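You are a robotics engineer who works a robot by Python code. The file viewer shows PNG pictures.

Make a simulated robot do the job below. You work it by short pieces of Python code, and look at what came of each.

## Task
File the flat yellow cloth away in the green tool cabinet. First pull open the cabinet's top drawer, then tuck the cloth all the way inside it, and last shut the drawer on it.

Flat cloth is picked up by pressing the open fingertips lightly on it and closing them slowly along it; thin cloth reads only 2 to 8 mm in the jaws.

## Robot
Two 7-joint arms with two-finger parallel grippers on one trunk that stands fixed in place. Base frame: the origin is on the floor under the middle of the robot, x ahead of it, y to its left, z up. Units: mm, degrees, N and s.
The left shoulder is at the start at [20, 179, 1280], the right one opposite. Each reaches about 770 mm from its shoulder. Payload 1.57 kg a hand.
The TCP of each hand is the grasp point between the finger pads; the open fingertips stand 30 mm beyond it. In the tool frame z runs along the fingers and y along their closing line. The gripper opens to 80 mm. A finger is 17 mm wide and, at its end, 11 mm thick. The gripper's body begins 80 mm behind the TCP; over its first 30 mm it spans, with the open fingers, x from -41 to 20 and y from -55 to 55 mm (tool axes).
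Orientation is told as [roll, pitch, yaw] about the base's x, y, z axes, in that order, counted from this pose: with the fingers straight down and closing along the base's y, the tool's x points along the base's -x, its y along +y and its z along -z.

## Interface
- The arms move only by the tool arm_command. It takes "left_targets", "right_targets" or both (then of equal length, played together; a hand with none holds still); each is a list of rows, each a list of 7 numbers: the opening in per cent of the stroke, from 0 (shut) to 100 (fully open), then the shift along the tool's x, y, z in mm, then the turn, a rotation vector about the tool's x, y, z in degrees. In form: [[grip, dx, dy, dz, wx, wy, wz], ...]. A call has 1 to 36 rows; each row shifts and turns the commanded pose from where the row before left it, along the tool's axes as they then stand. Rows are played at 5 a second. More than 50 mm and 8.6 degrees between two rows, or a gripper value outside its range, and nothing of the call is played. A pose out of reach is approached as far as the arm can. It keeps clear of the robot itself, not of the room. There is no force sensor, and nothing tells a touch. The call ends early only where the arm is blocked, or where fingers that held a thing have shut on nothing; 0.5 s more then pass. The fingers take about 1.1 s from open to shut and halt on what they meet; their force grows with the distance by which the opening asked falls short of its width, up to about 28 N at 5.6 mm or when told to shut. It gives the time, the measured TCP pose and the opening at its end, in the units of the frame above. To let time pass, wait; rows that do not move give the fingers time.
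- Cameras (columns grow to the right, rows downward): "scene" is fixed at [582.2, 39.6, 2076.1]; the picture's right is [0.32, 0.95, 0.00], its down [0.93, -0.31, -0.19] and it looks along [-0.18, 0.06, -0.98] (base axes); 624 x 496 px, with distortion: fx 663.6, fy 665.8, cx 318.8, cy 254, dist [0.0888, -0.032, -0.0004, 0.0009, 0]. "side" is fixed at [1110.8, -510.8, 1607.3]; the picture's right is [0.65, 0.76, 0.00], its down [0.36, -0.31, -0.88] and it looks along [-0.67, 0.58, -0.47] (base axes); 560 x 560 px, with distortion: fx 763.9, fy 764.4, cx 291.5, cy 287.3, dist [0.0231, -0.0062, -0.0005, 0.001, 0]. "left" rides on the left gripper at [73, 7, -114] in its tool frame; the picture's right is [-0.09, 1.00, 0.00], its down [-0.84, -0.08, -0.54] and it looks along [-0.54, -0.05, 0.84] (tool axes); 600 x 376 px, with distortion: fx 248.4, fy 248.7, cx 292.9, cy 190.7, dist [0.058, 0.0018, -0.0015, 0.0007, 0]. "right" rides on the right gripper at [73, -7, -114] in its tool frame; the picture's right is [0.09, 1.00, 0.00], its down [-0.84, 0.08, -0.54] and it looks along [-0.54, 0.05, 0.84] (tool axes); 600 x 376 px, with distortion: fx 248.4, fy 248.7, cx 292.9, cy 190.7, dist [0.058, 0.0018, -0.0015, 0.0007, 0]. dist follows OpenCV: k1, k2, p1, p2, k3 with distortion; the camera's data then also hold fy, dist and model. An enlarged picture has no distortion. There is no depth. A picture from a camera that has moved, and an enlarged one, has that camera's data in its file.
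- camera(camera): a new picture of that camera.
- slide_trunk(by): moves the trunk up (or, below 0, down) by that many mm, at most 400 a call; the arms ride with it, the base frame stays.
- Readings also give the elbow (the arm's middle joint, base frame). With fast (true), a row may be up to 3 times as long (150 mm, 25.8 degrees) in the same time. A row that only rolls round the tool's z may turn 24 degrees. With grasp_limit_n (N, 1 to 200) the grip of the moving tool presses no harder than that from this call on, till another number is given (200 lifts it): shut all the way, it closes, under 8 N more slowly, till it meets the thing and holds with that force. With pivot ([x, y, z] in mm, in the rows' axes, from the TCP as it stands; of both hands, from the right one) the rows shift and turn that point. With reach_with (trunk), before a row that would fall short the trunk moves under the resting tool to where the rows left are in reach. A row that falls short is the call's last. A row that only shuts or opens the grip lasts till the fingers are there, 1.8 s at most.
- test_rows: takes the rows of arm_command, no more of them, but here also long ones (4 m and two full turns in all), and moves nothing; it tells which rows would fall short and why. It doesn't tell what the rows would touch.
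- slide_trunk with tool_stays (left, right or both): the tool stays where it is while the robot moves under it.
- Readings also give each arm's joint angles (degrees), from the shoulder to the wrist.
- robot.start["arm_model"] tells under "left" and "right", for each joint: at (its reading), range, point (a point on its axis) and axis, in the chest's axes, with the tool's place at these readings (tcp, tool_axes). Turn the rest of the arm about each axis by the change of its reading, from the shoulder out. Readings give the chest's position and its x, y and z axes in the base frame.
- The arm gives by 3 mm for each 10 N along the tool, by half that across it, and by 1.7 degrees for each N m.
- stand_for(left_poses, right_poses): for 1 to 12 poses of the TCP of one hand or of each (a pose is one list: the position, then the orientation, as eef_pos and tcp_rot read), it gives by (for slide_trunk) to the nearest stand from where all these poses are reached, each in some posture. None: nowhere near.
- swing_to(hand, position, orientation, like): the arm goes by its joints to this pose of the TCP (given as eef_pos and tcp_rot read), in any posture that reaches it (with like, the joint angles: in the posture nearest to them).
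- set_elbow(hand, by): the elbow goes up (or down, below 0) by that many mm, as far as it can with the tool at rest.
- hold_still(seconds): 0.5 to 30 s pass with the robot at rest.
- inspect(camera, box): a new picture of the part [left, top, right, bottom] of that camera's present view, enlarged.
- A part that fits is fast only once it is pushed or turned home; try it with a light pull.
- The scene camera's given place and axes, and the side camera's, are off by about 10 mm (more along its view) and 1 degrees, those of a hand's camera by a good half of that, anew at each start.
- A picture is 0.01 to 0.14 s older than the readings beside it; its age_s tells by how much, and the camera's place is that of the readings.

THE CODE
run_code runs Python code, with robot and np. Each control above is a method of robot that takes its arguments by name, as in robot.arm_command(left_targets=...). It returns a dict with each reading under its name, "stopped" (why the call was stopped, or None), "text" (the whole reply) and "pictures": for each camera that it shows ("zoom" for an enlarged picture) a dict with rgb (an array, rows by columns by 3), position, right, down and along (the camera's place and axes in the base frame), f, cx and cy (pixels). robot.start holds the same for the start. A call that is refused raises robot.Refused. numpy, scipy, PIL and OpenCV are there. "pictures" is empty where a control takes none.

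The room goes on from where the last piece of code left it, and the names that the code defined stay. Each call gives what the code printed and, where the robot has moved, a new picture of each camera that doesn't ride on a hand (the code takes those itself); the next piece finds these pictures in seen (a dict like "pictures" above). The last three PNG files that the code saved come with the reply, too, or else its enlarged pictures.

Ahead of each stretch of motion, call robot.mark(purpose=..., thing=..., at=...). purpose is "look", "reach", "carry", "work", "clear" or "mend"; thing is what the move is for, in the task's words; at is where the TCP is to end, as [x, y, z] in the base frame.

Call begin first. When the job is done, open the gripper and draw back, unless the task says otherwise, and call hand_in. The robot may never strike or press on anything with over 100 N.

Request:
begin()

```text
The code runs in /workdir/runs/start0.
clock: 0.0
left_eef_pos: [381.8, 352.0, 1236.1]
left_tcp_rot: [0.0, 0.0, 0.1]
left_grip_width: 79.9
left_joint angles: [-25.2, 125.0, 30.4, 90.7, 121.2, -90.1, 17.5]
left_elbow: [118.4, 406.5, 1429.1]
right_eef_pos: [455.5, -78.6, 1165.9]
right_tcp_rot: [0.0, -0.1, 0.0]
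right_grip_width: 80.2
right_joint angles: [94.1, 26.1, -77.1, 83.0, -88.1, 104.9, -122.4]
right_elbow: [290.0, -280.1, 1307.4]
trunk travel left (down, up): [-333.0, 237.0]
chest position: [0.5, -0.9, 1280.3]
chest axes: [[1.0, 0.0, 0.0], [0.0, 1.0, 0.0], [0.0, 0.0, 1.0]]
at 0 s; pictures: scene, side
```

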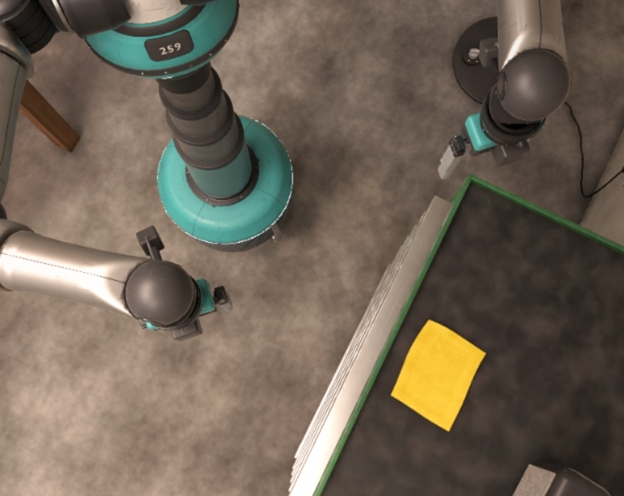

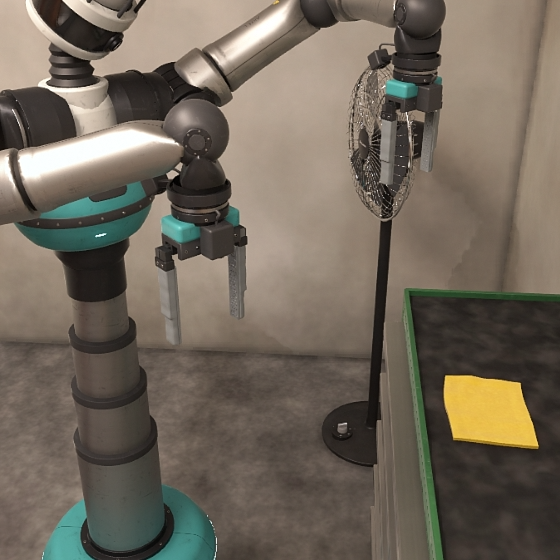

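```python
print(robot.start.keys())
print(robot.start['text'])
print(robot.start['arm_model'])
from PIL import Image
P={}
for c in ['left','right','scene','side']:
    r=robot.camera(camera=c)
    P[c]=r['pictures'][c]
    print(c,{k:v for k,v in P[c].items() if k!='rgb'})
for c in ['left','right']:
    Image.fromarray(P[c]['rgb']).resize((1200,752),Image.LANCZOS).save(c+'.png')
```

```text
dict_keys(['stopped', 'text', 'clock', 'left_eef_pos', 'left_tcp_rot', 'left_grip_width', 'left_joint angles', 'left_elbow', 'right_eef_pos', 'right_tcp_rot', 'right_grip_width', 'right_joint angles', 'right_elbow', 'trunk travel left (down, up)', 'chest position', 'chest axes', 'pictures', 'arm_model'])
clock: 0.0
left_eef_pos: [381.8, 352.0, 1236.1]
left_tcp_rot: [0.0, 0.0, 0.1]
left_grip_width: 79.9
left_joint angles: [-25.2, 125.0, 30.4, 90.7, 121.2, -90.1, 17.5]
left_elbow: [118.4, 406.5, 1429.1]
right_eef_pos: [455.5, -78.6, 1165.9]
right_tcp_rot: [0.0, -0.1, 0.0]
right_grip_width: 80.2
right_joint angles: [94.1, 26.1, -77.1, 83.0, -88.1, 104.9, -122.4]
right_elbow: [290.0, -280.1, 1307.4]
trunk travel left (down, up): [-333.0, 237.0]
chest position: [0.5, -0.9, 1280.3]
chest axes: [[1.0, 0.0, 0.0], [0.0, 1.0, 0.0], [0.0, 0.0, 1.0]]
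{'left': {'at': [-25.19, 124.96, 30.36, 90.68, 121.2, -90.07, 17.47], 'range': [[-66.0, 170.0], [-23.0, 147.0], [-147.0, 147.0], [2.0, 144.0], [-164.0, 164.0], [-115.0, 115.0], [-172.0, 172.0]], 'point': [[20.0, 113.2, 0.0], [20.0, 179.2, 0.0], [41.3, 250.8, 45.3], [118.1, 409.7, 151.2], [207.4, 407.1, 166.0], [381.8, 352.4, 166.2], [381.8, 352.4, 111.2]], 'axis': [[0.0, -1.0, 0.0], [0.9049, 0.0, -0.4256], [-0.2439, -0.8196, -0.5185], [0.1563, 0.4944, -0.8551], [-0.9542, 0.2992, -0.0014], [-0.2992, -0.9542, -0.0005], [-0.0004, -0.0004, 1.0]], 'slides': [False, False, False, False, False, False, False], 'tcp': [381.9, 352.4, -43.8], 'tool_axes': [[-1.0, -0.001, -0.0004], [-0.001, 1.0, 0.0004], [0.0004, 0.0004, -1.0]]}, 'right': {'at': [94.07, 26.1, -77.14, 82.99, -88.08, 104.94, -122.36], 'range': [[-66.0, 170.0], [-23.0, 147.0], [-147.0, 147.0], [2.0, 144.0], [-164.0, 164.0], [-115.0, 115.0], [-172.0, 172.0]], 'point': [[20.0, -113.2, 0.0], [20.0, -179.2, 0.0], [98.3, -217.7, 5.6], [292.5, -282.6, 25.7], [360.8, -227.8, 48.9], [455.6, -78.8, 96.1], [455.6, -78.8, 41.1]], 'axis': [[0.0, -1.0, 0.0], [0.071, 0.0, -0.9975], [0.8957, -0.44, 0.0637], [-0.1669, -0.1999, 0.9655], [0.5183, 0.8152, 0.2584], [-0.8439, 0.5366, 0.0], [0.0004, 0.0005, -1.0]], 'slides': [False, False, False, False, False, False, False], 'tcp': [455.6, -78.7, -113.9], 'tool_axes': [[-1.0, 0.0016, -0.0004], [0.0016, 1.0, 0.0005], [0.0004, 0.0005, -1.0]]}}
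left {'position': array([ 310. ,  359.9, 1352.1]), 'right': array([0.0901, 0.9959, 0.0017]), 'down': array([ 0.8367, -0.0766,  0.5423]), 'along': array([ 0.5402, -0.0474, -0.8402]), 'f': 248.4, 'cx': 292.9, 'cy': 190.7, 'fy': 248.7, 'dist': array([ 0.058 ,  0.0018, -0.0015,  0.0007,  0.    ]), 'model': 'radial', 'age_s': 0.043}
right {'position': array([ 382.6,  -86. , 1280.1]), 'right': array([-9.110e-02,  9.958e-01,  1.000e-04]), 'down': array([0.837 , 0.0765, 0.5418]), 'along': array([ 0.5395,  0.0495, -0.8406]), 'f': 248.4, 'cx': 292.9, 'cy': 190.7, 'fy': 248.7, 'dist': array([ 0.058 ,  0.0018, -0.0015,  0.0007,  0.    ]), 'model': 'radial', 'age_s': 0.045}
scene {'position': array([ 582.2,   39.6, 2076.1]), 'right': array([0.3208, 0.9472, 0.    ]), 'down': array([ 0.9299, -0.3149, -0.1898]), 'along': array([-0.1798,  0.0609, -0.9818]), 'f': 663.6, 'cx': 318.8, 'cy': 254.0, 'fy': 665.8, 'dist': array([ 0.0888, -0.032 , -0.0004,  0.0009,  0.    ]), 'model': 'radial', 'age_s': 0.03}
side {'position': array([1110.8, -510.8, 1607.3]), 'right': array([0.6539, 0.7566, 0.    ]), 'down': array([ 0.3573, -0.3089, -0.8814]), 'along': array([-0.6668,  0.5764, -0.4723]), 'f': 763.9, 'cx': 291.5, 'cy': 287.3, 'fy': 764.4, 'dist': array([ 0.0231, -0.0062, -0.0005,  0.001 ,  0.    ]), 'model': 'radial', 'age_s': 0.043}
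at 0 s; pictures: left.png, right.png
```

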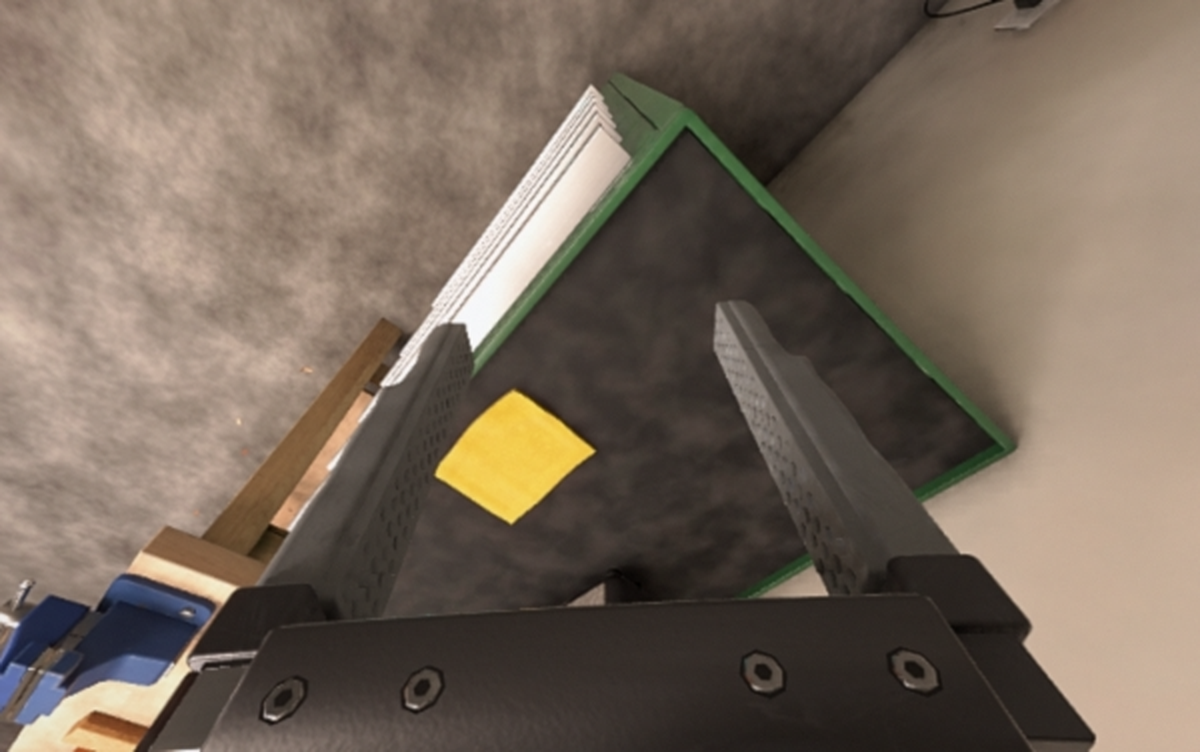

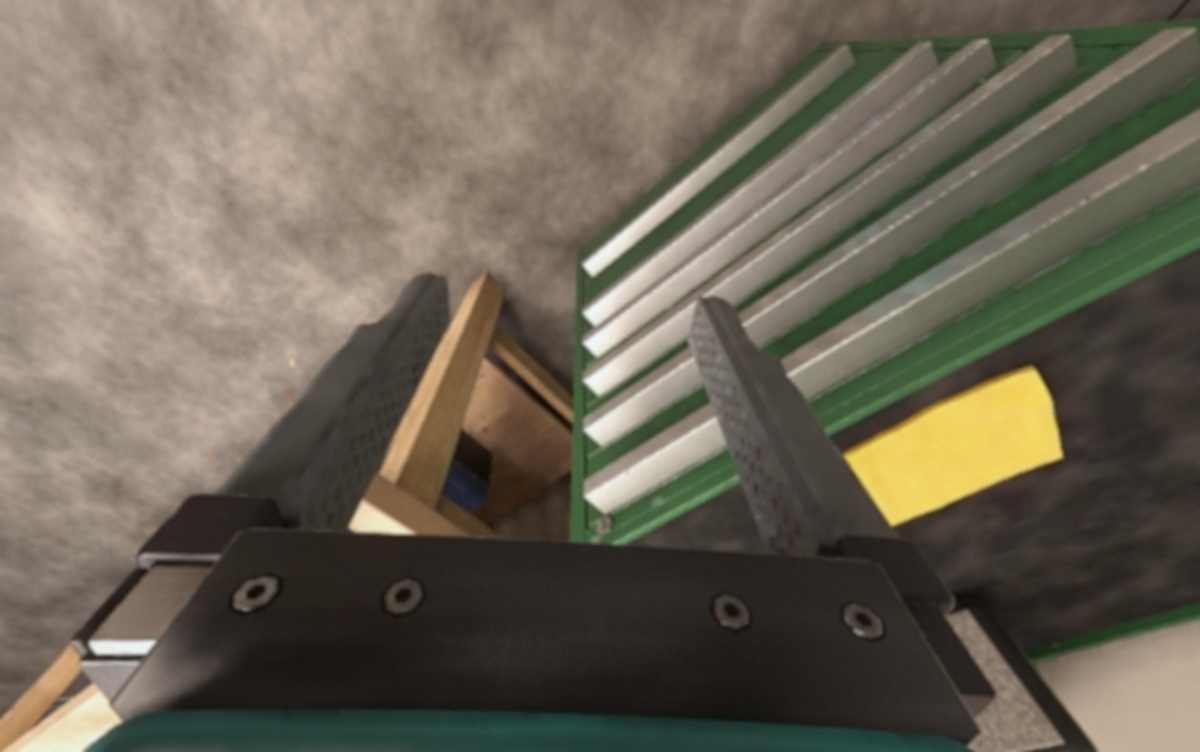

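```python
def zoom(c,box,name):
    r=robot.inspect(camera=c,box=box)
    p=r['pictures']['zoom']
    Image.fromarray(p['rgb']).save(name+'.png')
    print(name,p['rgb'].shape,{k:v for k,v in p.items() if k!='rgb'})
    return p
Z1=zoom('scene',[400,160,500,260],'z1')
Z2=zoom('side',[350,270,470,390],'z2')
Z3=zoom('left',[270,20,370,120],'z3')
```

```text
z1 (497, 624, 3) {'position': array([ 582.2,   39.6, 2076.1]), 'right': array([0.3208, 0.9472, 0.    ]), 'down': array([ 0.9299, -0.3149, -0.1898]), 'along': array([-0.1798,  0.0609, -0.9818]), 'f': 3317.4, 'cx': -340.1, 'cy': 466.8, 'age_s': 0.03}
z2 (560, 560, 3) {'position': array([1110.8, -510.8, 1607.3]), 'right': array([0.6539, 0.7566, 0.    ]), 'down': array([ 0.3573, -0.3089, -0.8814]), 'along': array([-0.6668,  0.5764, -0.4723]), 'f': 3571.2, 'cx': -273.1, 'cy': 80.5, 'age_s': 0.043}
z3 (377, 600, 3) {'position': array([ 310. ,  359.9, 1352.1]), 'right': array([0.0901, 0.9959, 0.0017]), 'down': array([ 0.8367, -0.0766,  0.5423]), 'along': array([ 0.5402, -0.0474, -0.8402]), 'f': 976.6, 'cx': 194.9, 'cy': 650.9, 'age_s': 0.043}
at 0 s; pictures: z1.png, z2.png, z3.png
```

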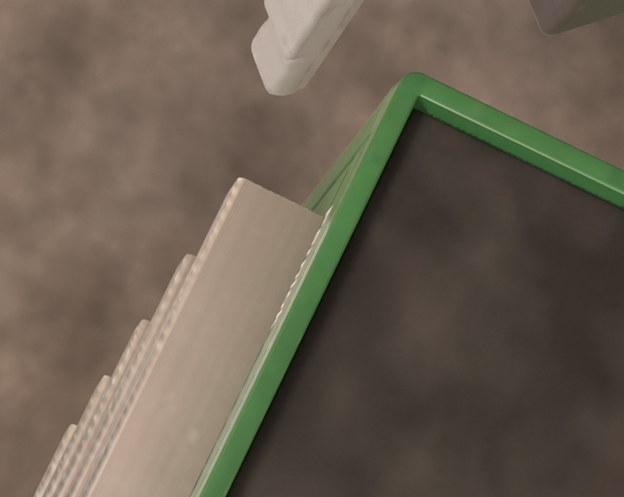

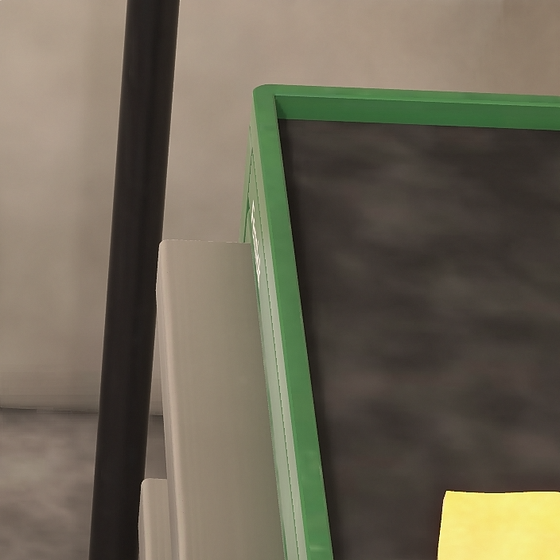

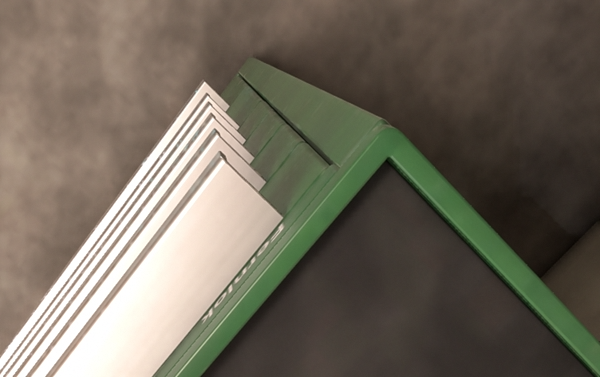

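```python
Z4=zoom('right',[270,180,370,280],'z4')
Z5=zoom('right',[480,0,600,120],'z5')
Z6=zoom('side',[350,350,560,560],'z6')
```

```text
z4 (377, 600, 3) {'position': array([ 382.6,  -86. , 1280.1]), 'right': array([-9.110e-02,  9.958e-01,  1.000e-04]), 'down': array([0.837 , 0.0765, 0.5418]), 'along': array([ 0.5395,  0.0495, -0.8406]), 'f': 941.9, 'cx': 198.0, 'cy': 40.3, 'age_s': 0.045}
z5 (377, 600, 3) {'position': array([ 382.6,  -86. , 1280.1]), 'right': array([-9.110e-02,  9.958e-01,  1.000e-04]), 'down': array([0.837 , 0.0765, 0.5418]), 'along': array([ 0.5395,  0.0495, -0.8406]), 'f': 820.3, 'cx': -372.6, 'cy': 589.8, 'age_s': 0.045}
z6 (560, 560, 3) {'position': array([1110.8, -510.8, 1607.3]), 'right': array([0.6539, 0.7566, 0.    ]), 'down': array([ 0.3573, -0.3089, -0.8814]), 'along': array([-0.6668,  0.5764, -0.4723]), 'f': 2043.7, 'cx': -155.8, 'cy': -167.3, 'age_s': 0.043}
at 0 s; pictures: z4.png, z5.png, z6.png
```

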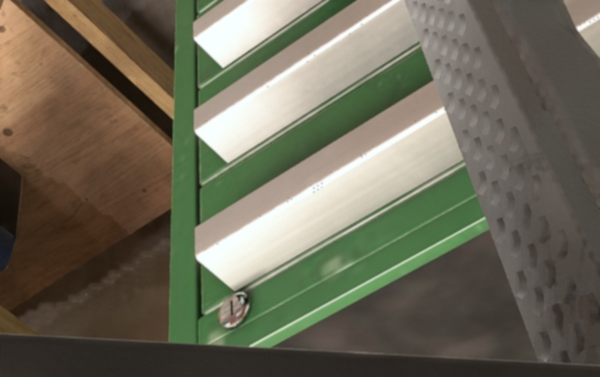

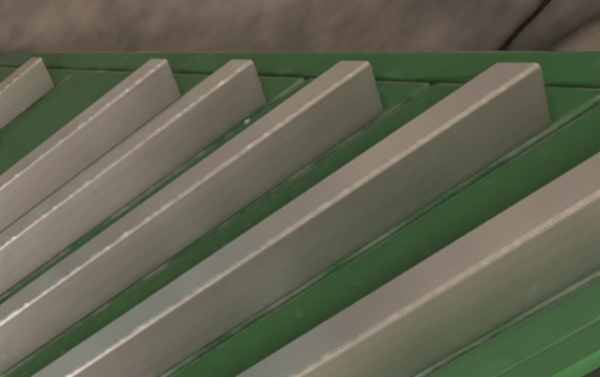

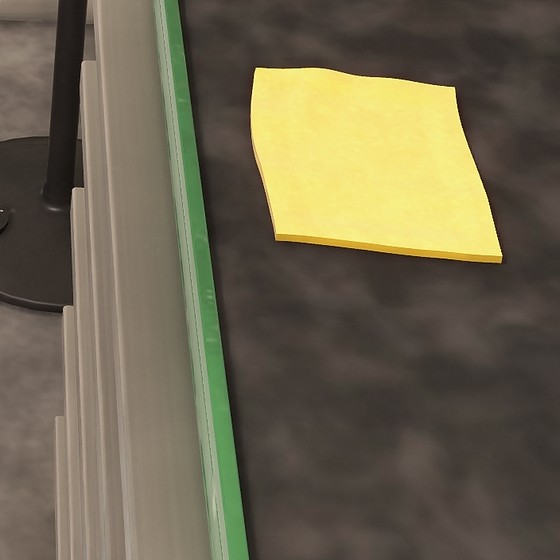

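```python
import cv2
from scipy.spatial.transform import Rotation as Rot
np.set_printoptions(precision=1,suppress=True)
def Rm(p): return np.array([p['right'],p['down'],p['along']],float)
def ray(p,u,v):
    K=np.array([[p['f'],0,p['cx']],[0,p.get('fy',p['f']),p['cy']],[0,0,1.]])
    d=np.array(p.get('dist',np.zeros(5)),float)
    xy=cv2.undistortPoints(np.array([[[u,v]]],float),K,d)[0,0]
    r=Rm(p).T@np.array([xy[0],xy[1],1.]); return np.array(p['position'],float),r/np.linalg.norm(r)
def proj(p,X):
    X=np.atleast_2d(np.array(X,float))
    K=np.array([[p['f'],0,p['cx']],[0,p.get('fy',p['f']),p['cy']],[0,0,1.]])
    d=np.array(p.get('dist',np.zeros(5)),float)
    Xc=(X-p['position'])@Rm(p).T
    return cv2.projectPoints(Xc,np.zeros(3),np.zeros(3),K,d)[0][:,0,:]
def tri(*obs):
    A=np.zeros((3,3));b=np.zeros(3);rs=[]
    for p,u,v in obs:
        o,r=ray(p,u,v);M=np.eye(3)-np.outer(r,r);A+=M;b+=M@o;rs.append((o,r))
    X=np.linalg.solve(A,b)
    return X,np.array([np.linalg.norm(np.cross(X-o,r)) for o,r in rs])
def onz(p,u,v,z):
    o,r=ray(p,u,v);return o+r*(z-o[2])/r[2]
print('inner rim corner top',tri((Z1,419,95),(Z2,275,96),(Z3,388,157)))
print('pull top front corner',tri((Z1,242,178),(Z2,163,240),(Z3,223,160)))
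print('pull top back corner',tri((Z1,323,216),(Z2,250,243),(Z3,283,219)))
S,D,L,R_=P['scene'],P['side'],P['left'],P['right']
print('cloth A',tri((S,429.5,320),(Z6,255,68),(L,256.5,195),(R_,516,183)))
print('cloth B',tri((S,486,353),(Z6,455,87),(L,297.5,225.5),(R_,531,229)))
print('cloth C',tri((S,449,431),(Z6,502,257),(L,255.5,261.5),(R_,446,262)))
print('cloth D',tri((S,391,394),(Z6,276,235),(L,217.5,237)))
```

```text
inner rim corner top (array([349.4, 413.8, 969.2]), array([16.7,  4.5, 12.6]))
pull top front corner (array([349.1, 356.6, 927. ]), array([17.3,  4.2, 13.2]))
pull top back corner (array([372.1, 378.7, 928.5]), array([17.5,  4.3, 13.4]))
cloth A (array([552.9, 260.1, 960.7]), array([14.9,  7.8, 13.8,  7.8]))
cloth B (array([633.6, 330. , 960.9]), array([15.9,  7.2, 14.4,  6.9]))
cloth C (array([728.8, 229.1, 960.4]), array([16.4,  7.4, 14.3,  8.6]))
cloth D (array([649.4, 159.9, 963.9]), array([19.3,  5.2, 14.5]))
at 0 s; pictures: none, as the robot has not moved
```

```python
Z7=zoom('side',[140,240,260,360],'z7')
Z8=zoom('side',[355,85,465,195],'z8')
Z9=zoom('scene',[420,110,520,190],'z9')
```

```text
z7 (560, 560, 3) {'position': array([1110.8, -510.8, 1607.3]), 'right': array([0.7, 0.8, 0. ]), 'down': array([ 0.4, -0.3, -0.9]), 'along': array([-0.7,  0.6, -0.5]), 'f': 3566.3, 'cx': 707.0, 'cy': 220.7, 'age_s': 0.043}
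z8 (560, 560, 3) {'position': array([1110.8, -510.8, 1607.3]), 'right': array([0.7, 0.8, 0. ]), 'down': array([ 0.4, -0.3, -0.9]), 'along': array([-0.7,  0.6, -0.5]), 'f': 3897.6, 'cx': -323.2, 'cy': 1029.1, 'age_s': 0.043}
z9 (497, 624, 3) {'position': array([ 582.2,   39.6, 2076.1]), 'right': array([0.3, 0.9, 0. ]), 'down': array([ 0.9, -0.3, -0.2]), 'along': array([-0.2,  0.1, -1. ]), 'f': 4151.7, 'cx': -626.0, 'cy': 892.0, 'age_s': 0.03}
at 0 s; pictures: z7.png, z8.png, z9.png
```

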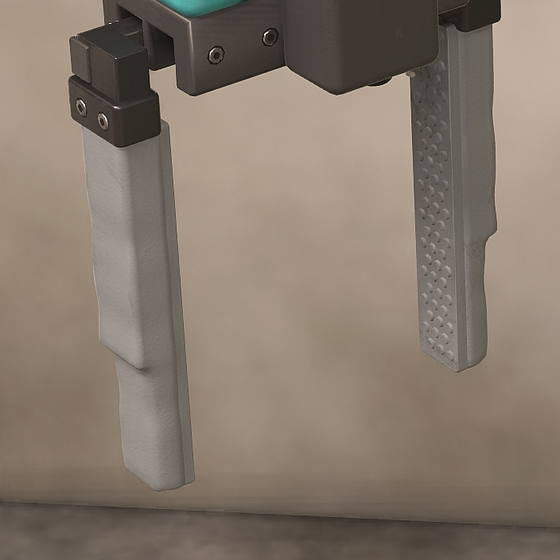

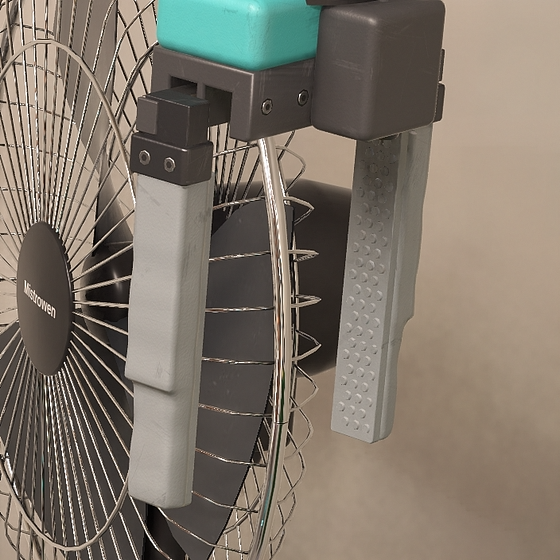

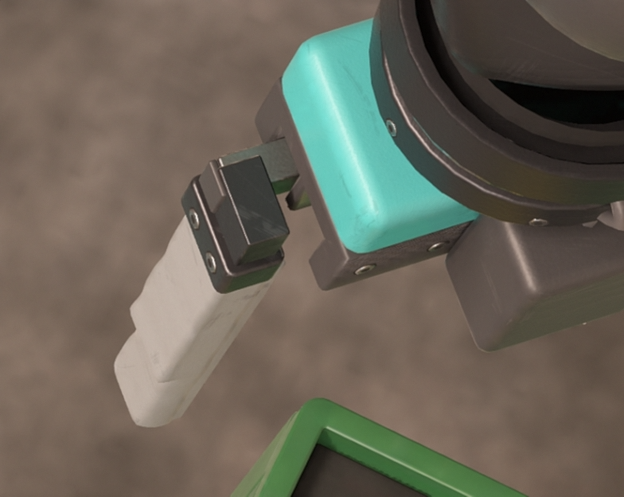

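```python
Z10=zoom('scene',[150,255,250,335],'z10')
Z11=zoom('left',[190,120,410,240],'z11')
Z12=zoom('right',[180,110,400,230],'z12')
```

```text
z10 (497, 624, 3) {'position': array([ 582.2,   39.6, 2076.1]), 'right': array([0.3, 0.9, 0. ]), 'down': array([ 0.9, -0.3, -0.2]), 'along': array([-0.2,  0.1, -1. ]), 'f': 4139.2, 'cx': 1049.9, 'cy': -6.2, 'age_s': 0.03}
z11 (377, 600, 3) {'position': array([ 310. ,  359.9, 1352.1]), 'right': array([0.1, 1. , 0. ]), 'down': array([ 0.8, -0.1,  0.5]), 'along': array([ 0.5, -0. , -0.8]), 'f': 685.5, 'cx': 281.3, 'cy': 217.2, 'age_s': 0.043}
z12 (377, 600, 3) {'position': array([ 382.6,  -86. , 1280.1]), 'right': array([-0.1,  1. ,  0. ]), 'down': array([0.8, 0.1, 0.5]), 'along': array([ 0.5,  0. , -0.8]), 'f': 685.5, 'cx': 307.9, 'cy': 244.4, 'age_s': 0.045}
at 0 s; pictures: z10.png, z11.png, z12.png
```

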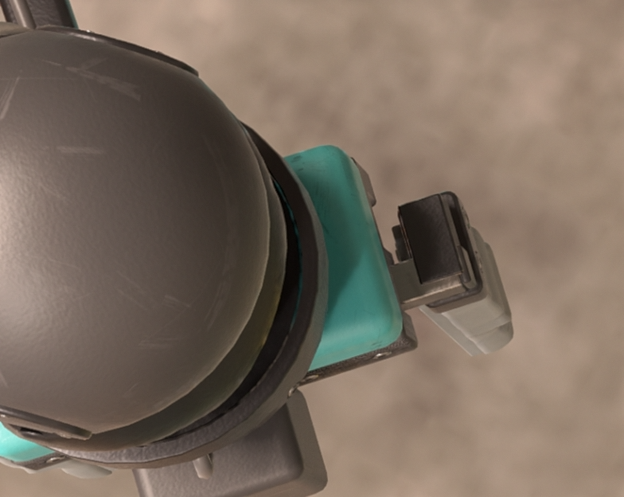

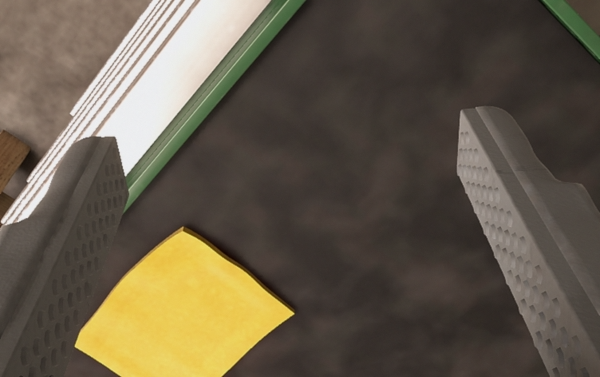

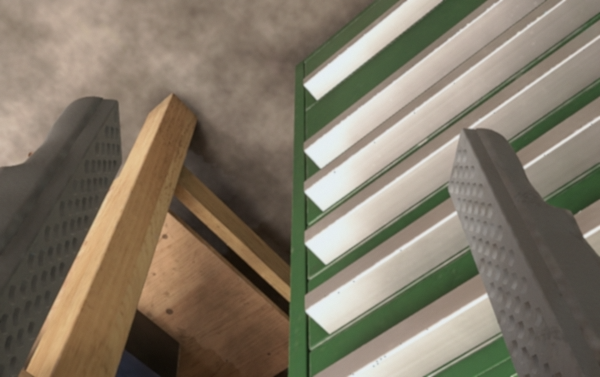

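```python
R0=np.diag([-1.,1,-1])
def toolR(rpy): return Rot.from_euler('xyz',rpy,degrees=True).as_matrix()@R0
st=robot.start
TL=(np.array(st['left_eef_pos']),toolR(st['left_tcp_rot']));TR=(np.array(st['right_eef_pos']),toolR(st['right_tcp_rot']))
def tp(T,v): return T[0]+T[1]@np.array(v,float)
for nm,Z,T in [('z7',Z7,TR),('z8',Z8,TL),('z9',Z9,TL),('z10',Z10,TR),('z11',Z11,TL),('z12',Z12,TR)]:
    print(nm)
    for sy in (-1,1):
        print('  ',sy,[ (x,y,proj(Z,tp(T,[x,sy*y,30]))[0]) for x in (-8.5,8.5) for y in (40,51)])
Z13=zoom('scene',[370,305,510,445],'z13')
Z14=zoom('left',[205,185,310,270],'z14')
Z15=zoom('right',[410,170,545,275],'z15')
```

```text
z7
   -1 [(-8.5, 40, array([195.7, 477. ])), (-8.5, 51, array([158. , 492.8])), (8.5, 40, array([157.7, 449.6])), (8.5, 51, array([120.2, 464.9]))]
   1 [(-8.5, 40, array([454.2, 369.1])), (-8.5, 51, array([487.8, 355.1])), (8.5, 40, array([415. , 344.3])), (8.5, 51, array([448.4, 330.6]))]
z8
   -1 [(-8.5, 40, array([192.7, 491. ])), (-8.5, 51, array([167.1, 499.7])), (8.5, 40, array([150.1, 475.8])), (8.5, 51, array([124.5, 484.3]))]
   1 [(-8.5, 40, array([370.6, 430.8])), (-8.5, 51, array([394. , 422.9])), (8.5, 40, array([327.9, 416.8])), (8.5, 51, array([351.3, 409. ]))]
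z9
   -1 [(-8.5, 40, array([275.2, 437.8])), (-8.5, 51, array([228. , 453.4])), (8.5, 40, array([247.1, 367.1])), (8.5, 51, array([200.1, 382.6]))]
   1 [(-8.5, 40, array([615.8, 324.7])), (-8.5, 51, array([662.3, 309.3])), (8.5, 40, array([586.7, 254.8])), (8.5, 51, array([633.1, 239.4]))]
z10
   -1 [(-8.5, 40, array([218.5, 518.1])), (-8.5, 51, array([171.7, 533.9])), (8.5, 40, array([197.1, 446.6])), (8.5, 51, array([150.5, 462.3]))]
   1 [(-8.5, 40, array([556.6, 404.4])), (-8.5, 51, array([602.8, 388.9])), (8.5, 40, array([534.3, 333.7])), (8.5, 51, array([580.4, 318.2]))]
z11
   -1 [(-8.5, 40, array([115.6, 183.6])), (-8.5, 51, array([ 71.7, 187.1])), (8.5, 40, array([ 99.3, 120.4])), (8.5, 51, array([ 52.9, 124.4]))]
   1 [(-8.5, 40, array([443.7, 156.7])), (-8.5, 51, array([490., 153.])), (8.5, 40, array([446.4,  90.4])), (8.5, 51, array([495.5,  86.2]))]
z12
   -1 [(-8.5, 40, array([140.7, 192.3])), (-8.5, 51, array([ 94. , 188.5])), (8.5, 40, array([137.6, 125.9])), (8.5, 51, array([ 88.2, 121.8]))]
   1 [(-8.5, 40, array([470.7, 218.5])), (-8.5, 51, array([514.8, 222.1])), (8.5, 40, array([486.8, 155.4])), (8.5, 51, array([533.4, 159.3]))]
z13 (497, 624, 3) {'position': array([ 582.2,   39.6, 2076.1]), 'right': array([0.3, 0.9, 0. ]), 'down': array([ 0.9, -0.3, -0.2]), 'along': array([-0.2,  0.1, -1. ]), 'f': 2380.0, 'cx': -119.2, 'cy': -181.2, 'age_s': 0.03}
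z14 (377, 600, 3) {'position': array([ 310. ,  359.9, 1352.1]), 'right': array([0.1, 1. , 0. ]), 'down': array([ 0.8, -0.1,  0.5]), 'along': array([ 0.5, -0. , -0.8]), 'f': 1106.9, 'cx': 456.4, 'cy': 25.4, 'age_s': 0.043}
z15 (377, 600, 3) {'position': array([ 382.6,  -86. , 1280.1]), 'right': array([-0.1,  1. ,  0. ]), 'down': array([0.8, 0.1, 0.5]), 'along': array([ 0.5,  0. , -0.8]), 'f': 907.6, 'cx': -345.4, 'cy': 74.0, 'age_s': 0.045}
at 0 s; pictures: z13.png, z14.png, z15.png
```

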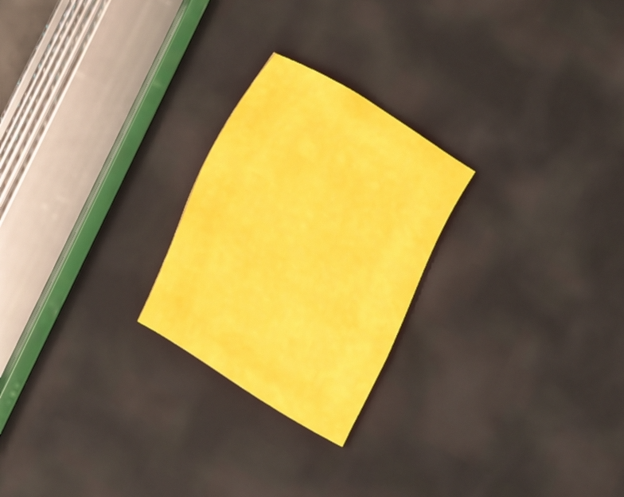

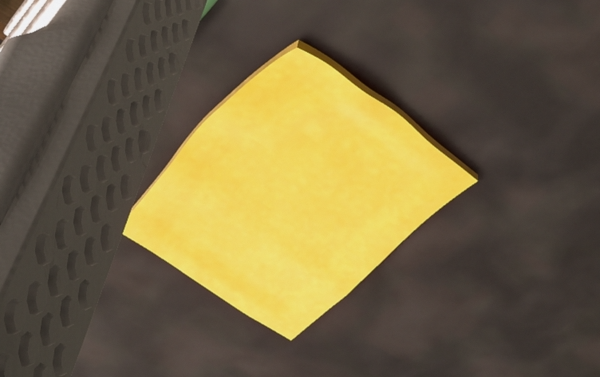

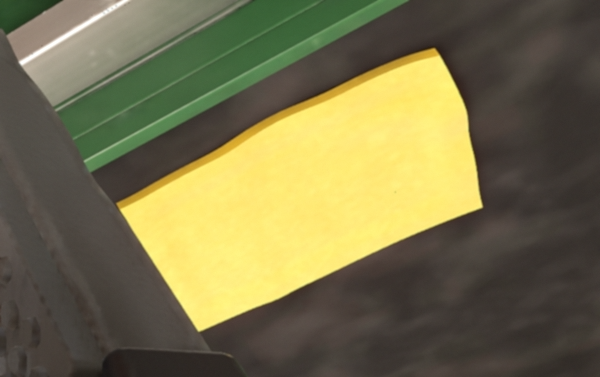

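```python
from scipy.optimize import least_squares
# camera correction: 6-vector in the camera's own axes (rotvec deg, shift mm)
def corr(p,c):
    q=dict(p);M=Rm(p)
    M2=Rot.from_rotvec(np.radians(c[:3])).as_matrix()@M
    q['right'],q['down'],q['along']=M2
    q['position']=np.array(p['position'])+M.T@c[3:]
    return q
cams=['scene','side','left','right']
known=[('side',Z7,TR,(-1,40),(457,372),2),('side',Z7,TR,(1,40),(421,349),2),('side',Z7,TR,(-1,-40),(194,481),2),
('side',Z8,TL,(-1,40),(371,442),2),('side',Z8,TL,(1,40),(331,429),2),
('scene',Z9,TL,(-1,-50),(136,428),5),('scene',Z9,TL,(1,-50),(111,364),5),('scene',Z9,TL,(-1,-40),(180,417),5),
('scene',Z10,TR,(-1,40),(472,356),3),('scene',Z10,TR,(-1,50),(514,341),5),
('left',Z11,TL,(1,-40),(115,137),2),('left',Z11,TL,(-1,-40),(129,195),3),('left',Z11,TL,(1,40),(460,110),2),('left',Z11,TL,(-1,40),(457,172),3),
('right',Z12,TR,(1,-40),(118,100),2),('right',Z12,TR,(-1,-40),(121,160),3),('right',Z12,TR,(1,40),(463,128),2),('right',Z12,TR,(-1,40),(448,186),3)]
pts={'rim':[('scene',Z1,419,95),('side',Z2,275,96),('left',Z3,388,157)],
'pf':[('scene',Z1,242,178),('side',Z2,163,240),('left',Z3,223,160)],
'pb':[('scene',Z1,323,216),('side',Z2,250,243),('left',Z3,283,219)],
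'A':[('scene',Z13,274.5,52.5),('side',Z6,255,68),('left',Z14,297,48),('right',Z15,437,53)],
'B':[('scene',Z13,475.5,172),('side',Z6,455,87),('left',Z14,477,181),('right',Z15,483,207)],
'C':[('scene',Z13,343,446.5),('side',Z6,502,257),('left',Z14,291,340),('right',Z15,199,332)],
'D':[('scene',Z13,138.5,321),('side',Z6,276,235),('left',Z14,122.5,234)]}
names=list(pts)
X0=np.array([tri(*[(p,u,v) for c,p,u,v in pts[n]])[0] for n in names])
def unpack(x):
    return {c:x[6*i:6*i+6] for i,c in enumerate(cams)},x[24],dict(zip(names,x[25:].reshape(-1,3)))
def res(x):
    C,w,X=unpack(x);r=[]
    for c in cams:
        s=np.array([.6,.6,.6,6,6,10]) if c in('scene','side') else np.array([.4,.4,.4,3.5,3.5,5])
        r+=list(C[c]/s)
    r.append((w-8)/1)
    for c,p,T,(sx,y),uv,s in known:
        r+=list((proj(corr(p,C[c]),tp(T,[sx*w,y,30]))[0]-uv)/s)
    for n in names:
        for c,p,u,v in pts[n]:
            r+=list((proj(corr(p,C[c]),X[n])[0]-(u,v))/1.5)
    zs=np.array([X[n][2] for n in 'ABCD']);r+=list((zs-zs.mean())/0.5)
    r.append((X['pf'][2]-X['pb'][2])/1)
    return np.array(r)
x0=np.r_[np.zeros(24),8,X0.ravel()]
sol=least_squares(res,x0)
C,w,X=unpack(sol.x)
np.set_printoptions(precision=2,suppress=True)
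print(sol.cost,w);print(C);print(X);print(sol.fun)
cov=np.linalg.inv(sol.jac.T@sol.jac);print(np.sqrt(np.diag(cov)))
```

```text
35.82023056685234 7.856802179046445
{'scene': array([ 0.14, -0.64,  0.66,  9.05,  5.59, -8.89]), 'side': array([ 0.2 , -0.11,  0.44, -2.29, -5.18, -5.13]), 'left': array([-0.23,  0.09,  0.37, -2.95, -2.77, -1.86]), 'right': array([ 0.39, -0.34, -0.67,  3.66,  6.24, -3.06])}
{'rim': array([350.79, 420.64, 968.6 ]), 'pf': array([351.15, 362.73, 927.57]), 'pb': array([374.03, 385.47, 927.95]), 'A': array([558.18, 267.16, 965.57]), 'B': array([638.99, 337.44, 965.21]), 'C': array([735.41, 236.32, 965.24]), 'D': array([654.87, 166.45, 965.21])}
[ 0.24 -1.07  1.1   1.51  0.93 -0.89  0.33 -0.19  0.73 -0.38 -0.86 -0.51
 -0.58  0.23  0.91 -0.84 -0.79 -0.37  0.98 -0.86 -1.67  1.05  1.78 -0.61
 -0.14 -1.17  0.48 -1.18  0.33  1.67 -0.91 -0.29 -0.24  0.11 -0.44  0.66
 -0.04  0.75 -0.23  0.35 -0.54 -0.78  0.44 -0.49  0.55  0.69  0.27  0.36
 -0.11 -0.52  0.25 -0.47 -0.54  0.41  0.39  0.68  0.8  -0.62 -0.69  0.23
 -0.22 -0.29  0.21  0.01 -0.11  0.29 -0.05  0.31 -0.41  0.26 -0.02 -0.62
  0.14  0.29  0.39  0.12  0.08 -0.28 -0.58 -0.33  0.94 -0.04  1.53 -0.03
 -0.23  1.09 -0.46 -0.91 -0.14 -0.45  0.91  0.78  1.45  0.7  -0.49 -0.16
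 -1.64 -0.4  -0.63  1.89  0.49 -2.54  1.36  1.17  0.45  1.32 -0.56 -2.13
 -1.42  0.52 -0.19 -0.13 -0.2  -0.38]
[0.2  0.19 0.1  3.2  3.39 1.83 0.15 0.14 0.12 2.56 2.68 2.46 0.19 0.17
 0.15 0.64 0.66 0.95 0.23 0.14 0.17 0.58 0.75 1.03 0.19 0.92 1.01 1.27
 0.99 0.98 1.26 0.98 1.02 1.26 0.8  0.85 1.1  0.9  1.   1.17 0.97 1.
 1.22 0.93 0.92 1.17]
at 0 s; pictures: none, as the robot has not moved
```

```python
def cc(c,p): return corr(p,C[c])
zp=927.8
print('pull front top, right end',onz(cc('right',Z4),195,258,zp),'back',onz(cc('right',Z4),234,291,zp))
print('side: pull front edge',onz(cc('side',Z2),163,240,zp),onz(cc('side',Z2),180,558,zp),onz(cc('side',Z6),141,558,zp))
zr=968.6
rimp=[onz(cc('scene',Z1),419,95,zr),onz(cc('scene',Z1),227,496,zr),onz(cc('scene',Z13),210,0,zr),onz(cc('scene',Z13),0,434,zr),onz(cc('side',Z2),333,558,zr),onz(cc('side',Z6),248,558,zr)]
print(np.array(rimp))
for q in rimp[1:]:
    d=q-rimp[0];print(np.degrees(np.arctan2(d[1],d[0])))
d=onz(cc('right',Z4),195,258,zp)-X['pf'];print(np.degrees(np.arctan2(d[1],d[0])),np.linalg.norm(d))
Z16=zoom('left',[280,35,340,95],'z16')
Z17=zoom('right',[280,215,330,275],'z17')
Z18=zoom('right',[440,70,540,190],'z18')
```

```text
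pull front top, right end [757.93 -47.89 927.8 ] back [781.86 -24.35 927.8 ]
side: pull front edge [351.37 362.45 927.8 ] [493.08 219.22 927.8 ] [726.68  -8.8  927.8 ]
[[350.73 420.86 968.6 ]
 [464.22 307.69 968.6 ]
 [524.99 246.54 968.6 ]
 [681.88  88.85 968.6 ]
 [559.98 211.47 968.6 ]
 [777.39  -5.99 968.6 ]]
-44.91843558860639
-45.00905622561876
-45.07376006170402
-45.0194568122048
-45.01251634610132
-45.27032612255596 577.9944516566743
z16 (377, 600, 3) {'position': array([ 310. ,  359.9, 1352.1]), 'right': array([0.09, 1.  , 0.  ]), 'down': array([ 0.84, -0.08,  0.54]), 'along': array([ 0.54, -0.05, -0.84]), 'f': 1631.6, 'cx': 189.0, 'cy': 996.4, 'age_s': 0.043}
z17 (377, 600, 3) {'position': array([ 382.6,  -86. , 1280.1]), 'right': array([-0.09,  1.  ,  0.  ]), 'down': array([0.84, 0.08, 0.54]), 'along': array([ 0.54,  0.05, -0.84]), 'f': 1571.5, 'cx': 223.6, 'cy': -153.2, 'age_s': 0.045}
z18 (377, 600, 3) {'position': array([ 382.6,  -86. , 1280.1]), 'right': array([-0.09,  1.  ,  0.  ]), 'down': array([0.84, 0.08, 0.54]), 'along': array([ 0.54,  0.05, -0.84]), 'f': 806.4, 'cx': -310.9, 'cy': 377.5, 'age_s': 0.045}
at 0 s; pictures: z16.png, z17.png, z18.png
```

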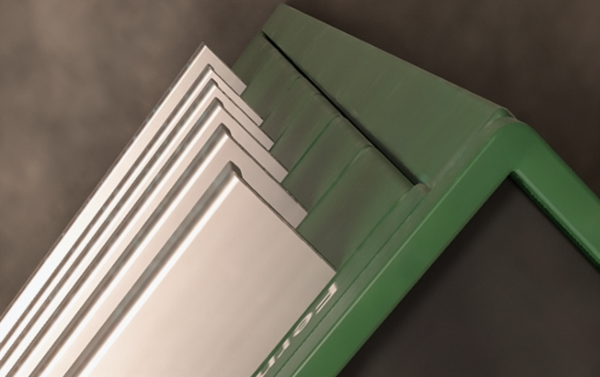

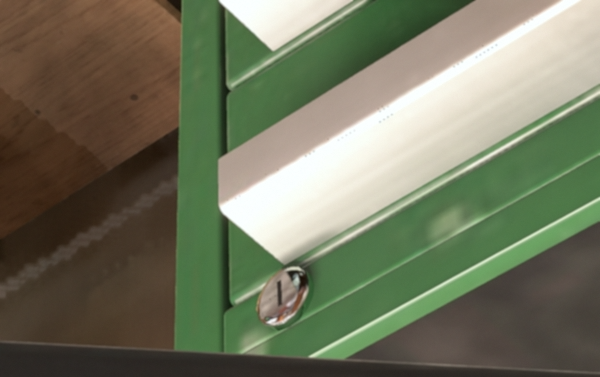

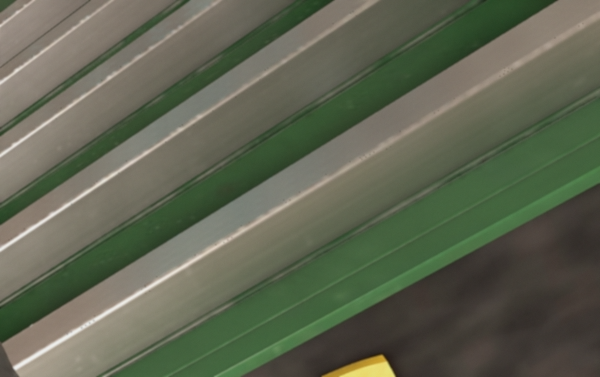

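```python
s2=np.sqrt(.5);tv=np.array([s2,-s2,0]);nv=np.array([s2,s2,0]);zv=np.array([0,0,1.])
def cab(X): X=np.array(X);return np.array([X@tv,X@nv,X[2]])
def W(a,d,z): return a*tv+d*nv+z*zv
def ond(p,u,v,d):
    o,r=ray(p,u,v);return cab(o+r*(d-o@nv)/(r@nv))
def ona(p,u,v,a):
    o,r=ray(p,u,v);return cab(o+r*(a-o@tv)/(r@tv))
for n in X: print(n,cab(X[n]))
p=cc('right',Z17)
print('lip top',ond(p,219,205,503),'lip bottom',ond(p,219,157,503))
print('drawer top',ond(p,232,305,537),'bottom',ond(p,229,91,537),'pull2 back',ond(p,273,50,537),'pull1 back',ond(p,284,264,537),'cab edge',ond(p,178,200,537))
p=cc('right',Z18)
print('lip top',ond(p,300,196,503),'lip bottom',ond(p,300,156,503),'back',ond(p,300,263,537))
p=cc('right',Z5)
print('pull2 lip top',ond(p,541,65,503),'lip bottom',ond(p,498,63,503),'back',ond(p,551,122,537))
p=cc('left',Z16)
for uv in [(230,160),(239,168),(243,181),(234,176),(336,270),(222,124),(306,212)]: print(uv,ona(p,*uv,-8.2))
p=cc('side',Z2)
for uv in [(159,245),(156,300),(145,479),(141,484)]: print(uv,ona(p,*uv,-8.2))
print('mat at rim',ona(p,279,119,cab(X['rim'])[0]),ona(p,275,96,cab(X['rim'])[0]))
p=cc('side',Z6)
print('cloth',ona(p,276,234,345.4),ona(p,276,240.5,345.4),ona(p,502,256.5,352.9),ona(p,502,263,352.9))
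print('far corner',cab(onz(cc('left',L),501,223,968.6)))
print('thing',cab(onz(cc('scene',S),528,464,1000)),cab(onz(cc('left',L),304,286,1000)))
```

```text
rim [-49.39 545.48 968.6 ]
pf [ -8.19 504.8  927.57]
pb [ -8.08 537.05 927.95]
A [205.78 583.6  965.57]
B [213.22 690.44 965.21]
C [352.9  687.12 965.24]
D [345.36 580.76 965.21]
lip top [570.38 503.   924.57] lip bottom [570.12 503.   902.98]
drawer top [593.53 537.   930.43] bottom [592.86 537.   825.34] pull2 back [570.38 537.   818.08] pull1 back [570.93 537.   925.91] cab edge [618.52 537.   866.85]
lip top [197.62 503.   929.99] lip bottom [181.4 503.  904.2] back [209.17 537.   931.34]
pull2 lip top [ -3.49 503.   826.27] lip bottom [ -4.42 503.   802.28] back [ -6.6  537.   821.57]
(230, 160) [ -8.2  504.21 895.23]
(239, 168) [ -8.2  507.25 893.62]
(243, 181) [ -8.2  507.78 918.16]
(234, 176) [ -8.2  504.69 926.98]
(336, 270) [ -8.2  537.93 919.78]
(222, 124) [ -8.2  503.31 800.82]
(306, 212) [ -8.2  535.03 829.15]
(159, 245) [ -8.2  503.43 925.33]
(156, 300) [ -8.2  503.87 901.13]
(145, 479) [ -8.2  504.89 819.38]
(141, 484) [ -8.2  503.49 816.94]
mat at rim [-49.39 547.9  958.74] [-49.39 545.61 968.57]
cloth [345.4  579.87 965.31] [345.4  580.3  961.28] [352.9  687.53 965.04] [352.9  688.16 961.04]
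far corner [-47.56 977.36 968.6 ]
thing [ 343.12  808.62 1000.  ] [ 312.26  792.94 1000.  ]
at 0 s; pictures: none, as the robot has not moved
```

```python
from scipy.spatial.transform import Slerp
def rpy(M): return Rot.from_matrix(M@R0.T).as_euler('xyz',degrees=True)
def frame(z,y):
    z=np.array(z,float);z/=np.linalg.norm(z);y=np.array(y,float);y-=z*(y@z);y/=np.linalg.norm(y)
    return np.c_[np.cross(y,z),y,z]
AM=st['arm_model']
def fk(h,q,chest):
    m=AM[h];Rr=np.eye(3);t=np.zeros(3);P_=[]
    for i in range(7):
        a=np.array(m['axis'][i]);p=np.array(m['point'][i])
        P_.append(Rr@p+t+chest)
        Ri=Rot.from_rotvec(a/np.linalg.norm(a)*np.radians(q[i]-m['at'][i])).as_matrix()
        t=Rr@(p-Ri@p)+t;Rr=Rr@Ri
    return Rr@np.array(m['tcp'])+t+chest,Rr@np.array(m['tool_axes']).T,np.array(P_)
def ik(h,q0,chest,p,M,wt=0.02):
    rg=np.array(AM[h]['range'])
    def f(q):
        a,b,_=fk(h,q,chest)
        return np.r_[a-p,200*Rot.from_matrix(b@M.T).as_rotvec(),wt*(q-q0)]
    s=least_squares(f,np.clip(q0,rg[:,0]+1,rg[:,1]-1),bounds=(rg[:,0],rg[:,1]))
    return s.x,np.linalg.norm(s.fun[:6])
def rows_from(T,poses):
    p,M=T;out=[]
    for g,p2,M2 in poses:
        out.append([float(g)]+[float(v) for v in M.T@(p2-p)]+[float(v) for v in np.degrees(Rot.from_matrix(M.T@M2).as_rotvec())])
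        p,M=p2,M2
    return out
MR1=frame(nv,zv);MR2=frame(nv,-zv)
def Mleft(tilt,az):
    h=np.array([np.cos(np.radians(az)),np.sin(np.radians(az)),0])
    return frame(-zv*np.cos(np.radians(tilt))+h*np.sin(np.radians(tilt)),np.cross(zv,h))
for MR in (MR1,MR2):
  for tilt in (15,20,25,30):
    ML=Mleft(tilt,10)
    pl=W(279,635,961)-30*ML[:,2]
    r=robot.stand_for(left_poses=[list(pl)+list(rpy(ML))],right_poses=[list(W(281,498,915))+list(rpy(MR)),list(W(281,280,915))+list(rpy(MR))])
    print(tilt,r['text'])
chest=np.array([0,0,1170.])
for MR in (MR1,MR2):
    q=np.array(st['right_joint angles']);p0=TR[0]-110*zv
    sl=Slerp([0,1],Rot.from_matrix([TR[1],MR]))
    for s in np.linspace(0,1,7):
        q,e=ik('right',q,chest,p0+(W(281,430,915)-p0)*s,sl(s).as_matrix());print(q,round(e,1),fk('right',q,chest)[2][3])
    for d in (498,400,300,250):
        q,e=ik('right',q,chest,W(281,d,915),MR);print(d,q,round(e,1),fk('right',q,chest)[2][3])
```

```text
15 by: None
20 by: None
25 by: -100.0
30 by: -200.0
15 by: None
20 by: None
25 by: -100.0
30 by: -200.0
[  94.05   26.12  -77.15   83.12  -88.14  104.9  -122.37] 0.0 [ 292.47 -282.71 1195.61]
[  86.98   31.22  -73.02   91.38  -91.03   90.16 -114.48] 0.0 [ 283.11 -307.07 1164.37]
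[  78.1    35.48  -70.05   99.24  -97.58   73.6  -106.89] 0.0 [ 269.13 -326.6  1127.36]
[  67.28   37.51  -67.83  104.76 -109.03   56.11  -98.56] 0.0 [ 251.89 -335.79 1084.46]
[  53.08   35.21  -63.35  105.93 -126.66   40.17  -89.56] 0.0 [ 229.47 -326.51 1028.46]
[  35.66   26.14  -53.86  100.89 -144.67   25.74  -86.45] 0.0 [ 191.84 -287.04  959.16]
[  23.79   13.03  -46.73   88.19 -152.45    5.63  -91.63] 0.0 [ 154.06 -224.82  913.96]
498 [  35.2     3.61  -51.89   68.45 -150.95   -0.36  -90.02] 0.0 [ 202.63 -175.36  941.44]
400 [  19.4    17.22  -45.17   95.19 -153.54    6.75  -90.63] 0.0 [ 133.2  -246.31  908.67]
300 [   4.58   31.69  -39.34  113.59 -153.1     5.27  -89.67] 0.0 [  62.35 -316.97  915.37]
250 [  -3.88   39.41  -35.48  120.27 -152.51    1.34  -89.03] 0.0 [  27.05 -351.45  933.59]
[  94.05   26.12  -77.15   83.12  -88.14  104.9  -122.37] 0.0 [ 292.47 -282.71 1195.61]
[  93.52   25.18  -82.6    97.57 -103.94   96.98 -126.51] 0.0 [ 294.71 -277.78 1190.55]
[  92.29   23.98  -90.81  109.09 -123.89   89.62 -129.39] 0.0 [ 297.35 -271.79 1180.69]
[  90.06   22.55 -101.75  115.37 -148.38   82.45 -132.08] 0.0 [ 299.56 -265.36 1164.54]
[ 116.8    -5.32 -147.    114.05 -164.     66.56  -91.22] 3.7 [ 288.25 -136.95 1278.92]
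[ 111.1   -13.95 -147.    105.75 -164.     71.93 -105.28] 56.4 [ 288.76  -94.1  1248.31]
[ 108.28  -19.57 -147.     98.13 -164.     68.66 -122.24] 111.8 [ 283.11  -67.2  1231.95]
498 [ 102.04  -21.33 -147.     77.29 -164.     52.3  -129.15] 104.0 [ 284.8   -59.   1202.21]
400 [ 109.96  -19.01 -147.    105.84 -164.     75.08 -119.79] 114.9 [ 282.19  -69.83 1240.01]
300 [ 111.87  -17.33 -147.    127.85 -164.     94.76 -113.89] 126.0 [ 282.59  -77.81 1249.84]
250 [ 110.68  -16.27 -147.    137.29 -164.    104.1  -112.39] 133.0 [ 285.9   -82.88 1245.  ]
at 0 s; pictures: scene, side
```

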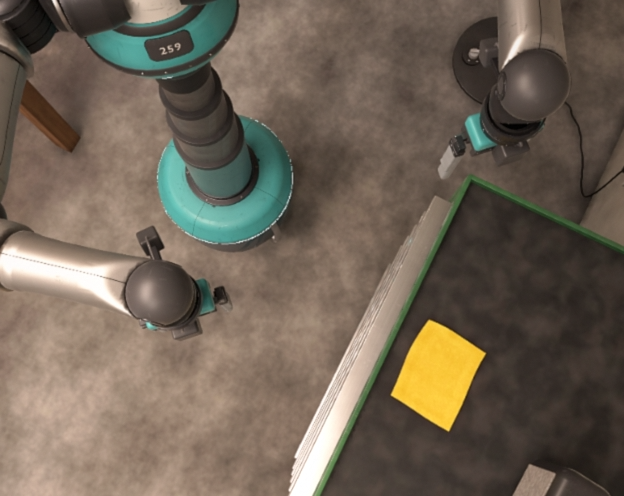

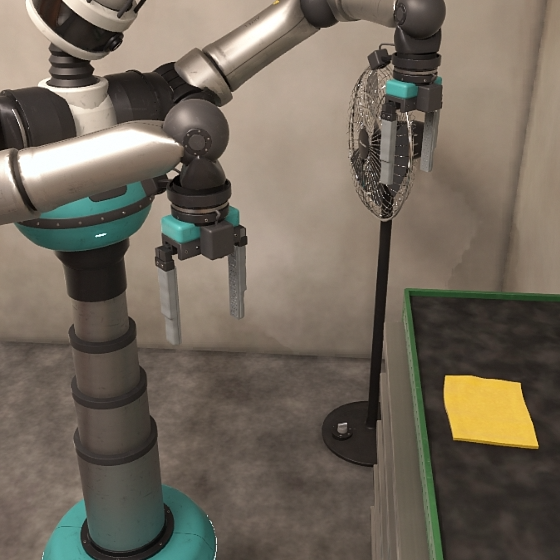

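```python
print('fan base',onz(cc('side',D),372,425,30),onz(cc('scene',S),497,62,30))
for tilt,az in [(22,8),(25,8),(28,8),(25,20)]:
    ML=Mleft(tilt,az);pl=W(275,632,961)-30*ML[:,2]
    q=np.array(st['left_joint angles']);p0=TL[0]-110*zv
    sl=Slerp([0,1],Rot.from_matrix([TL[1],ML]))
    for s in np.linspace(0,1,7):
        q,e=ik('left',q,chest,p0+(pl-p0)*s,sl(s).as_matrix())
    print(tilt,az,q,round(e,1),fk('left',q,chest)[2][3])
```

```text
fan base [-215.92  992.32   30.  ] [-200.44  953.27   30.  ]
22 8 [-66.   147.    44.55  67.13 108.45 -46.8   35.32] 31.0 [ 261.2   321.19 1255.31]
25 8 [-66.   147.    44.17  68.4  105.53 -44.89  38.14] 24.5 [ 261.18  321.3  1255.16]
28 8 [-66.   147.    43.72  69.81 102.12 -42.95  41.5 ] 18.3 [ 261.17  321.44 1254.98]
25 20 [-66.   147.    45.97  70.81  98.07 -48.17  55.37] 32.3 [ 261.24  320.78 1255.87]
at 0 s; pictures: none, as the robot has not moved
```

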